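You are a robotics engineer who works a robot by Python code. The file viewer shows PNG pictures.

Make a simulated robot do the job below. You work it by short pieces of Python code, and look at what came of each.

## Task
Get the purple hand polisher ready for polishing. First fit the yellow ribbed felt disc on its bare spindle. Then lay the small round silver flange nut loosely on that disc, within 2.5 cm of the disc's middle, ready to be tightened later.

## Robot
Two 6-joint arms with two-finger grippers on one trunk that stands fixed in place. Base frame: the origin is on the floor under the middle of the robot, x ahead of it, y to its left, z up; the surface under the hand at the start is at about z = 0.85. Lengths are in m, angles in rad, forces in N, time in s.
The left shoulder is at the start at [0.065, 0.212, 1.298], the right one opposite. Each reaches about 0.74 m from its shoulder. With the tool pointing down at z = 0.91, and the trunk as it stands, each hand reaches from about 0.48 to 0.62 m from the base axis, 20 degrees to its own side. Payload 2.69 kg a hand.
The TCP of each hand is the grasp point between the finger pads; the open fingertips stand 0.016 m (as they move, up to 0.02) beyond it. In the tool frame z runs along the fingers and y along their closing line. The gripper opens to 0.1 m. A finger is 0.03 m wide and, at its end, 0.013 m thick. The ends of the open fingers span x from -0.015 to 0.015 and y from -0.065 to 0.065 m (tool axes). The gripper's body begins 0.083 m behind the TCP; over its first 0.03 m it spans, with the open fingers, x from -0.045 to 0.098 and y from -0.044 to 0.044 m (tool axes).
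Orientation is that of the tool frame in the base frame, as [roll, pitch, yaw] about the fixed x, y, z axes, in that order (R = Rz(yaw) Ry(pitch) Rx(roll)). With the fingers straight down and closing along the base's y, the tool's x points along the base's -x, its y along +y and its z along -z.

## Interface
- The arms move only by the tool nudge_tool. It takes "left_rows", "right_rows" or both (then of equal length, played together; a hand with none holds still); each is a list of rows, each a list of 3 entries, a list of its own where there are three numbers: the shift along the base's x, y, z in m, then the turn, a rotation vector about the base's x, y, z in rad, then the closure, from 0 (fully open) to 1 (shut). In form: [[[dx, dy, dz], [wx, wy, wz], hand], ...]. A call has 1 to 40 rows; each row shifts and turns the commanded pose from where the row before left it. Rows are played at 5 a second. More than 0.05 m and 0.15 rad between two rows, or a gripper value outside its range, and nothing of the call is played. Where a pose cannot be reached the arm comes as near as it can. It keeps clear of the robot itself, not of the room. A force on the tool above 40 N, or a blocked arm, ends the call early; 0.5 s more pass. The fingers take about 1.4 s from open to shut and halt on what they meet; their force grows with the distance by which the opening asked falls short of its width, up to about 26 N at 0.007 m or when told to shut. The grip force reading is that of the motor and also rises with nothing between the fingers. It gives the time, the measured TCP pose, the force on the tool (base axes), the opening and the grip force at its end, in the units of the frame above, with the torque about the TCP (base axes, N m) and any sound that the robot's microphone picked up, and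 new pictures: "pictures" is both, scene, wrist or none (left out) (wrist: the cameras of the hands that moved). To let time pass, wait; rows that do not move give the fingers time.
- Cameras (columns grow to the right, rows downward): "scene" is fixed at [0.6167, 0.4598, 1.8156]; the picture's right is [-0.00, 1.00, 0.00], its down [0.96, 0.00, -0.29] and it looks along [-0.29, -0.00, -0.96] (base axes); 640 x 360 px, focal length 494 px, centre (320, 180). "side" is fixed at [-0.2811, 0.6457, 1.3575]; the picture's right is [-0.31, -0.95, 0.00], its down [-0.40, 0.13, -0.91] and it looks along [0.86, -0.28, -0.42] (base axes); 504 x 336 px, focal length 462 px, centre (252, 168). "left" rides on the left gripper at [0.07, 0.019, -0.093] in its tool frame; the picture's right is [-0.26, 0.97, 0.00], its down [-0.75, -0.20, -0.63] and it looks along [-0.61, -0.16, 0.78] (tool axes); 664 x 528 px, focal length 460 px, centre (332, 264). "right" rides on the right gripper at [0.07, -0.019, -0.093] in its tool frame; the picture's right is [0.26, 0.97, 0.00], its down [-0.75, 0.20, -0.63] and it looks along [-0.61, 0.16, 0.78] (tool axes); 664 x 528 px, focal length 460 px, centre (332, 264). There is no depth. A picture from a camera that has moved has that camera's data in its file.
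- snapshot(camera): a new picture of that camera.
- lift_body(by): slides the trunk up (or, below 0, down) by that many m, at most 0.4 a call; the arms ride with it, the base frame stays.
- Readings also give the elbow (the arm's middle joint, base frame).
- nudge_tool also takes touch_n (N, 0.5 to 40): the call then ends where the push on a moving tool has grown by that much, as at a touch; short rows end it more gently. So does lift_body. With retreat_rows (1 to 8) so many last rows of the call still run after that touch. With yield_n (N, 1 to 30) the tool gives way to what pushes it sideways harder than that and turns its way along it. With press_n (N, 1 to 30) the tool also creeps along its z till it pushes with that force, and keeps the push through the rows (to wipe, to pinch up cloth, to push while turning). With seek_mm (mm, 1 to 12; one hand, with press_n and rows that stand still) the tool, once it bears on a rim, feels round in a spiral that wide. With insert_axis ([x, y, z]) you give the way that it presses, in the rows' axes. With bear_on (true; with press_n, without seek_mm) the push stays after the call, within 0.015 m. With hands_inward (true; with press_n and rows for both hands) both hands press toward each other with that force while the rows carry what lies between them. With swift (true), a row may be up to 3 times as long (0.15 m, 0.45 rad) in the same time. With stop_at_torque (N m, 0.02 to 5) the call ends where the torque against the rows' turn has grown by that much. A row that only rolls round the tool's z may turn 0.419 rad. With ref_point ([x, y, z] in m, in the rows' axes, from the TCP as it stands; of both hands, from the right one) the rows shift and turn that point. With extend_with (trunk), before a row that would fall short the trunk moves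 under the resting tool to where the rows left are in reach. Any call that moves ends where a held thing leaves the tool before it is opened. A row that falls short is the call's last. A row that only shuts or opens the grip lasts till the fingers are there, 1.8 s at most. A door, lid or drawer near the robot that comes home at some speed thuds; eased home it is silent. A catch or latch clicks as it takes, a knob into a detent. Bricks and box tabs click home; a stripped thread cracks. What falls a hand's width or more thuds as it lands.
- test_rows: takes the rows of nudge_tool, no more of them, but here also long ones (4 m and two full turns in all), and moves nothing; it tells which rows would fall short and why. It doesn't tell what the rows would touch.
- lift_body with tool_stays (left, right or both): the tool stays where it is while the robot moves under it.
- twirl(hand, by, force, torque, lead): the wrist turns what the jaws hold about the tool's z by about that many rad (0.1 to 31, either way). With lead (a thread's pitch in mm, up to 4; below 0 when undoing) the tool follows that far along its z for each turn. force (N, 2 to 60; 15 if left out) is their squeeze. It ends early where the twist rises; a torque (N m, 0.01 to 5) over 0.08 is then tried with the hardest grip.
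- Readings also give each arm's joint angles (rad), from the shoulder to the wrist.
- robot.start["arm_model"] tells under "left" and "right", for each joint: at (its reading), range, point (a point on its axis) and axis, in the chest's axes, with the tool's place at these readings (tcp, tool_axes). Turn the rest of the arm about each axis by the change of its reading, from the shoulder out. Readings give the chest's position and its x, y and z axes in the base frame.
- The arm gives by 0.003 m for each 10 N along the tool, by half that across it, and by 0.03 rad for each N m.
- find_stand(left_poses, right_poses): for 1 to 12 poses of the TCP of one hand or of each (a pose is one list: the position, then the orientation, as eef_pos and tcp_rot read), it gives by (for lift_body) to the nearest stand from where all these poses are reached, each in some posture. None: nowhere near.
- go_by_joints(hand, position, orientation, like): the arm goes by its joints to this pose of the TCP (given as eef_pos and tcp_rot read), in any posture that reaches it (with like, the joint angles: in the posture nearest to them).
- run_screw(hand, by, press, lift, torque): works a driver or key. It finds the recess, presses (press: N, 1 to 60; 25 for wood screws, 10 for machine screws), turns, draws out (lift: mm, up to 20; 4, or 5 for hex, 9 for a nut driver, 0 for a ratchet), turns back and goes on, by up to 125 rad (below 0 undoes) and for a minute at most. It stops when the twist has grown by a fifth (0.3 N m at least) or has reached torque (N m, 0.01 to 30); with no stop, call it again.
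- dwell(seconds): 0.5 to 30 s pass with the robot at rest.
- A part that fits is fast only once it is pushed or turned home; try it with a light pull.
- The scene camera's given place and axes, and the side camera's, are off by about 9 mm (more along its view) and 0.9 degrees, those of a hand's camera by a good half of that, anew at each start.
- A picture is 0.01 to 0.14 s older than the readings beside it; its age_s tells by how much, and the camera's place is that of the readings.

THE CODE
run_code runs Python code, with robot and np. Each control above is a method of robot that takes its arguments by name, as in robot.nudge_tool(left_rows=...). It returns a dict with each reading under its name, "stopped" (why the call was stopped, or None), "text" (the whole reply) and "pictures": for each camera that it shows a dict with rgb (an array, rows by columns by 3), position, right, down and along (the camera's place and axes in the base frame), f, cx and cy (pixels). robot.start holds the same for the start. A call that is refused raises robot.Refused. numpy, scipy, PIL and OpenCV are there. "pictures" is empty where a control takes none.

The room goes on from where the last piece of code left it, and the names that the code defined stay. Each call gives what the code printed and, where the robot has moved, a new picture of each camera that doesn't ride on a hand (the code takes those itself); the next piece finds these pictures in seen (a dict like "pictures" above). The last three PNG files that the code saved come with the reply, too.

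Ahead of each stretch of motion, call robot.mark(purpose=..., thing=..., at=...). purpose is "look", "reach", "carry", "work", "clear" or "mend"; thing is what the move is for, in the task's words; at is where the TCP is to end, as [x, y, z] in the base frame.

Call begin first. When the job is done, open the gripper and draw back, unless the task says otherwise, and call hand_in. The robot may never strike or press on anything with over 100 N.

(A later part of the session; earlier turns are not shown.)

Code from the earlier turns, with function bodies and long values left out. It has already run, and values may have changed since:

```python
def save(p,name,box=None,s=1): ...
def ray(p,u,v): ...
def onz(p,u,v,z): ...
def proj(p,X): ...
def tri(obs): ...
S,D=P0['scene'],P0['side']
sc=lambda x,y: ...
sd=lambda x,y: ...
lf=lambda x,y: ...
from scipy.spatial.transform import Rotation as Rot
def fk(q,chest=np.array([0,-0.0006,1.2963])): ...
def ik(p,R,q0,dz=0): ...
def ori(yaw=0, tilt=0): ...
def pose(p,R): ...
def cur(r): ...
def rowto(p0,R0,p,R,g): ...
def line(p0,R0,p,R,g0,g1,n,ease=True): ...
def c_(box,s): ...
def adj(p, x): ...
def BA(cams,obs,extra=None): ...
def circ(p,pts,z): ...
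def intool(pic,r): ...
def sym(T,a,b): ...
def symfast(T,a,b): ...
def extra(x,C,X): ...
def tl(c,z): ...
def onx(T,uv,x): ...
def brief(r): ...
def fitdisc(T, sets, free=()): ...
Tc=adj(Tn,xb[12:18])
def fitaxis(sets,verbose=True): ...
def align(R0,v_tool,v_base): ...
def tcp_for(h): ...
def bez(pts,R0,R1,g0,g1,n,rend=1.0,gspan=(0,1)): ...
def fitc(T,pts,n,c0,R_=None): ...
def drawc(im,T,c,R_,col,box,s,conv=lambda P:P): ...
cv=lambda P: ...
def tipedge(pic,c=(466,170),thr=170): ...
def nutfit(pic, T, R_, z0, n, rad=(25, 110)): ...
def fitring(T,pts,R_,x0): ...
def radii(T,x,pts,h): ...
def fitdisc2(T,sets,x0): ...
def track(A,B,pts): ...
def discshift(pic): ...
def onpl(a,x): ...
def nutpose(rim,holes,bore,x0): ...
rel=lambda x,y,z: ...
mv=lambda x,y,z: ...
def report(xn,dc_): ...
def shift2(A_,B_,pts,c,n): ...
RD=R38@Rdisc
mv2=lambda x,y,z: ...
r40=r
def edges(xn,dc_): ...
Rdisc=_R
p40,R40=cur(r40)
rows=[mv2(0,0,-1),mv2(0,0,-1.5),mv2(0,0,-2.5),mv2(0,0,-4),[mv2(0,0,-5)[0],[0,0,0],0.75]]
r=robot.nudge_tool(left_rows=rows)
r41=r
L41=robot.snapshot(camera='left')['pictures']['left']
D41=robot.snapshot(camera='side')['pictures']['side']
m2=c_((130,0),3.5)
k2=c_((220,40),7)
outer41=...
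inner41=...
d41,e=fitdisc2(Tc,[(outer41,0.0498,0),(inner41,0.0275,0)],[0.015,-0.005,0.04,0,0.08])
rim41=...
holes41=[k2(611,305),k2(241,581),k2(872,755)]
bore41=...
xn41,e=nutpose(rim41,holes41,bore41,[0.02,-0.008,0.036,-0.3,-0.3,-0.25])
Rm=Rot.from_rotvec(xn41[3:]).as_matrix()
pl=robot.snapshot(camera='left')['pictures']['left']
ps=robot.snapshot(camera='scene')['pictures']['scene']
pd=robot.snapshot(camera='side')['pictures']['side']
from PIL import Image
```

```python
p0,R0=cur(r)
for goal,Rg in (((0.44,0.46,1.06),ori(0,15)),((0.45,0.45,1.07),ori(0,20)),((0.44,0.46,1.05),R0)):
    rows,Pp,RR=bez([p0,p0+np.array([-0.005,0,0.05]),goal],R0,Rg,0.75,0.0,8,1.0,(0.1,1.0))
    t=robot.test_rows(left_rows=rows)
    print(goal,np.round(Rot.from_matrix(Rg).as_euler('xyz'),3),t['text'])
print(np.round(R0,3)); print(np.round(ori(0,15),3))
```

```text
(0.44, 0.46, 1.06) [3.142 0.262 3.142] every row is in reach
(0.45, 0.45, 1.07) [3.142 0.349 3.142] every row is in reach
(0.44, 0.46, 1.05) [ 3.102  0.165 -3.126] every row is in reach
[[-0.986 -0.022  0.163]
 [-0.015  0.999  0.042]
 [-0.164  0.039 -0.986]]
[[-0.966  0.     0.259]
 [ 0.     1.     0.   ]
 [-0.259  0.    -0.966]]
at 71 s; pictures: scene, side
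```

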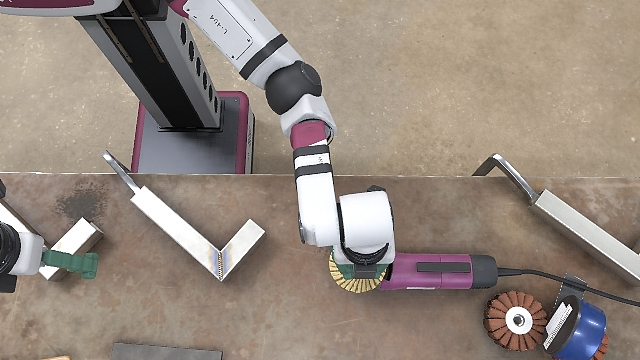

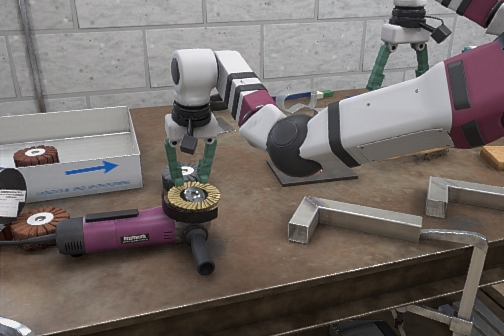

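```python
goal=[0.43,0.45,1.075]
Rg=ori(0,18)
rows,Pp,RR=bez([p0,p0+np.array([-0.005,0,0.05]),goal],R0,Rg,0.75,0.0,8,1.0,(0.1,0.9))
t=robot.test_rows(left_rows=rows);print(t['text'])
if 'every row is in reach' in t['text']:
    robot.mark(purpose="clear",thing="silver flange nut",at=goal)
    r=robot.nudge_tool(left_rows=rows,pictures='both')
    brief(r)
    pl=robot.snapshot(camera='left')['pictures']['left']
    ps=robot.snapshot(camera='scene')['pictures']['scene']
    pd=robot.snapshot(camera='side')['pictures']['side']
    save(pl,'l.png')
    a=np.vstack([S['rgb'] if isinstance(S,dict) else S,ps['rgb']]);save(a,'s.png',s=1.8)
    b=np.vstack([D['rgb'] if isinstance(D,dict) else D,pd['rgb']]);save(b,'d.png',s=2)
```

```text
every row is in reach
{'t': 73.0, 'stopped': None, 'left_eef_pos': [0.429, 0.4494, 1.0769], 'left_tcp_rot': [-3.141, 0.325, 3.138], 'left_wrist_force': [-0.3, 0.6, 0.3], 'left_torque': [0.01, -0.01, 0.0], 'left_width': 0.0999, 'left_finger_force': 0.1, 'left_joint angles': [0.197, 1.414, 0.0, 2.042, 1.36, -1.525, 0.518]}
trunk travel left (down, up): [-0.803, 0.137]
at 73 s; pictures: scene, side, l.png, s.png, d.png
```

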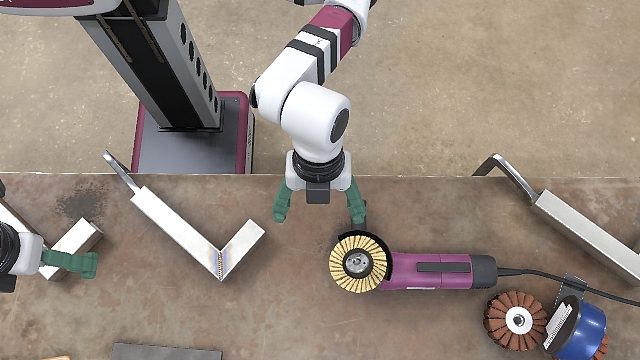

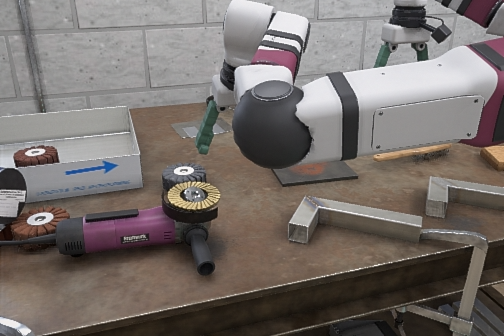

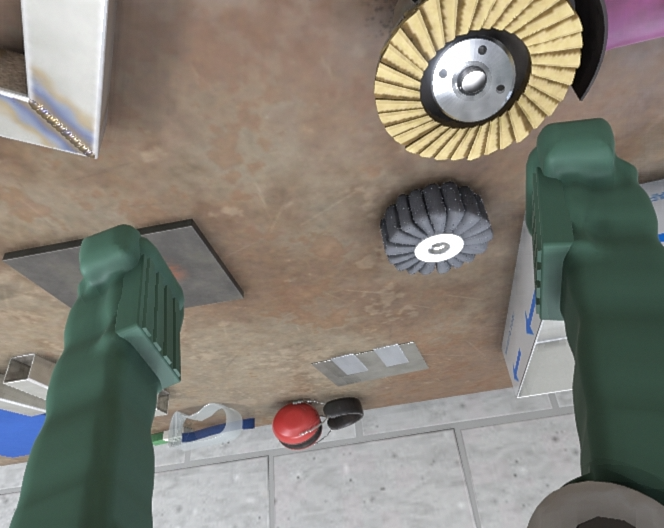

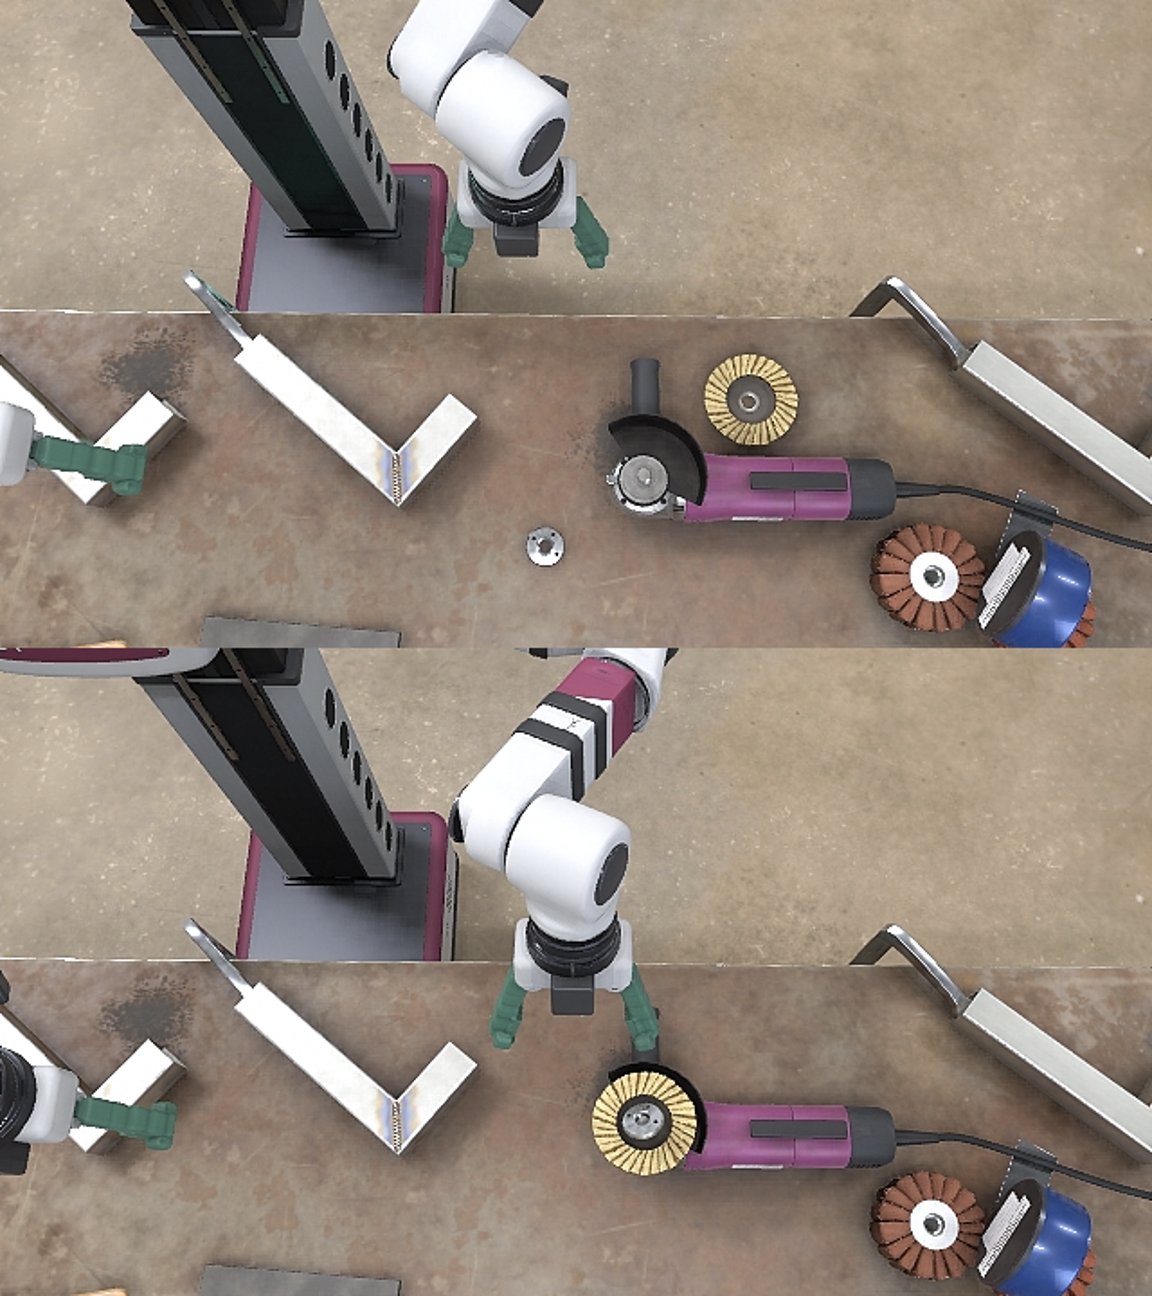

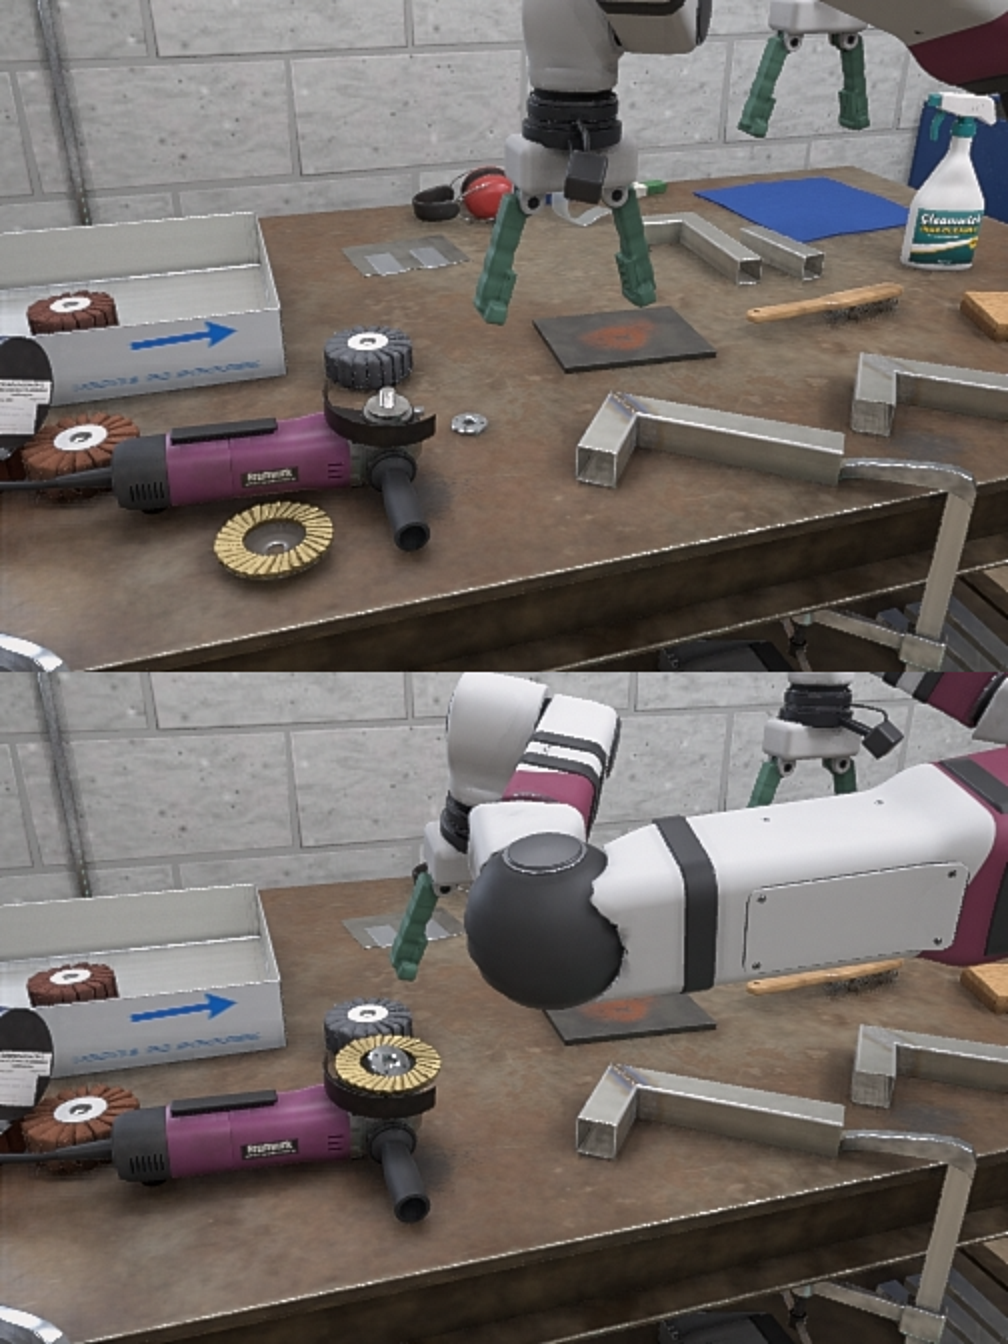

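Request:
hand_in()

```text
Handed in.
```

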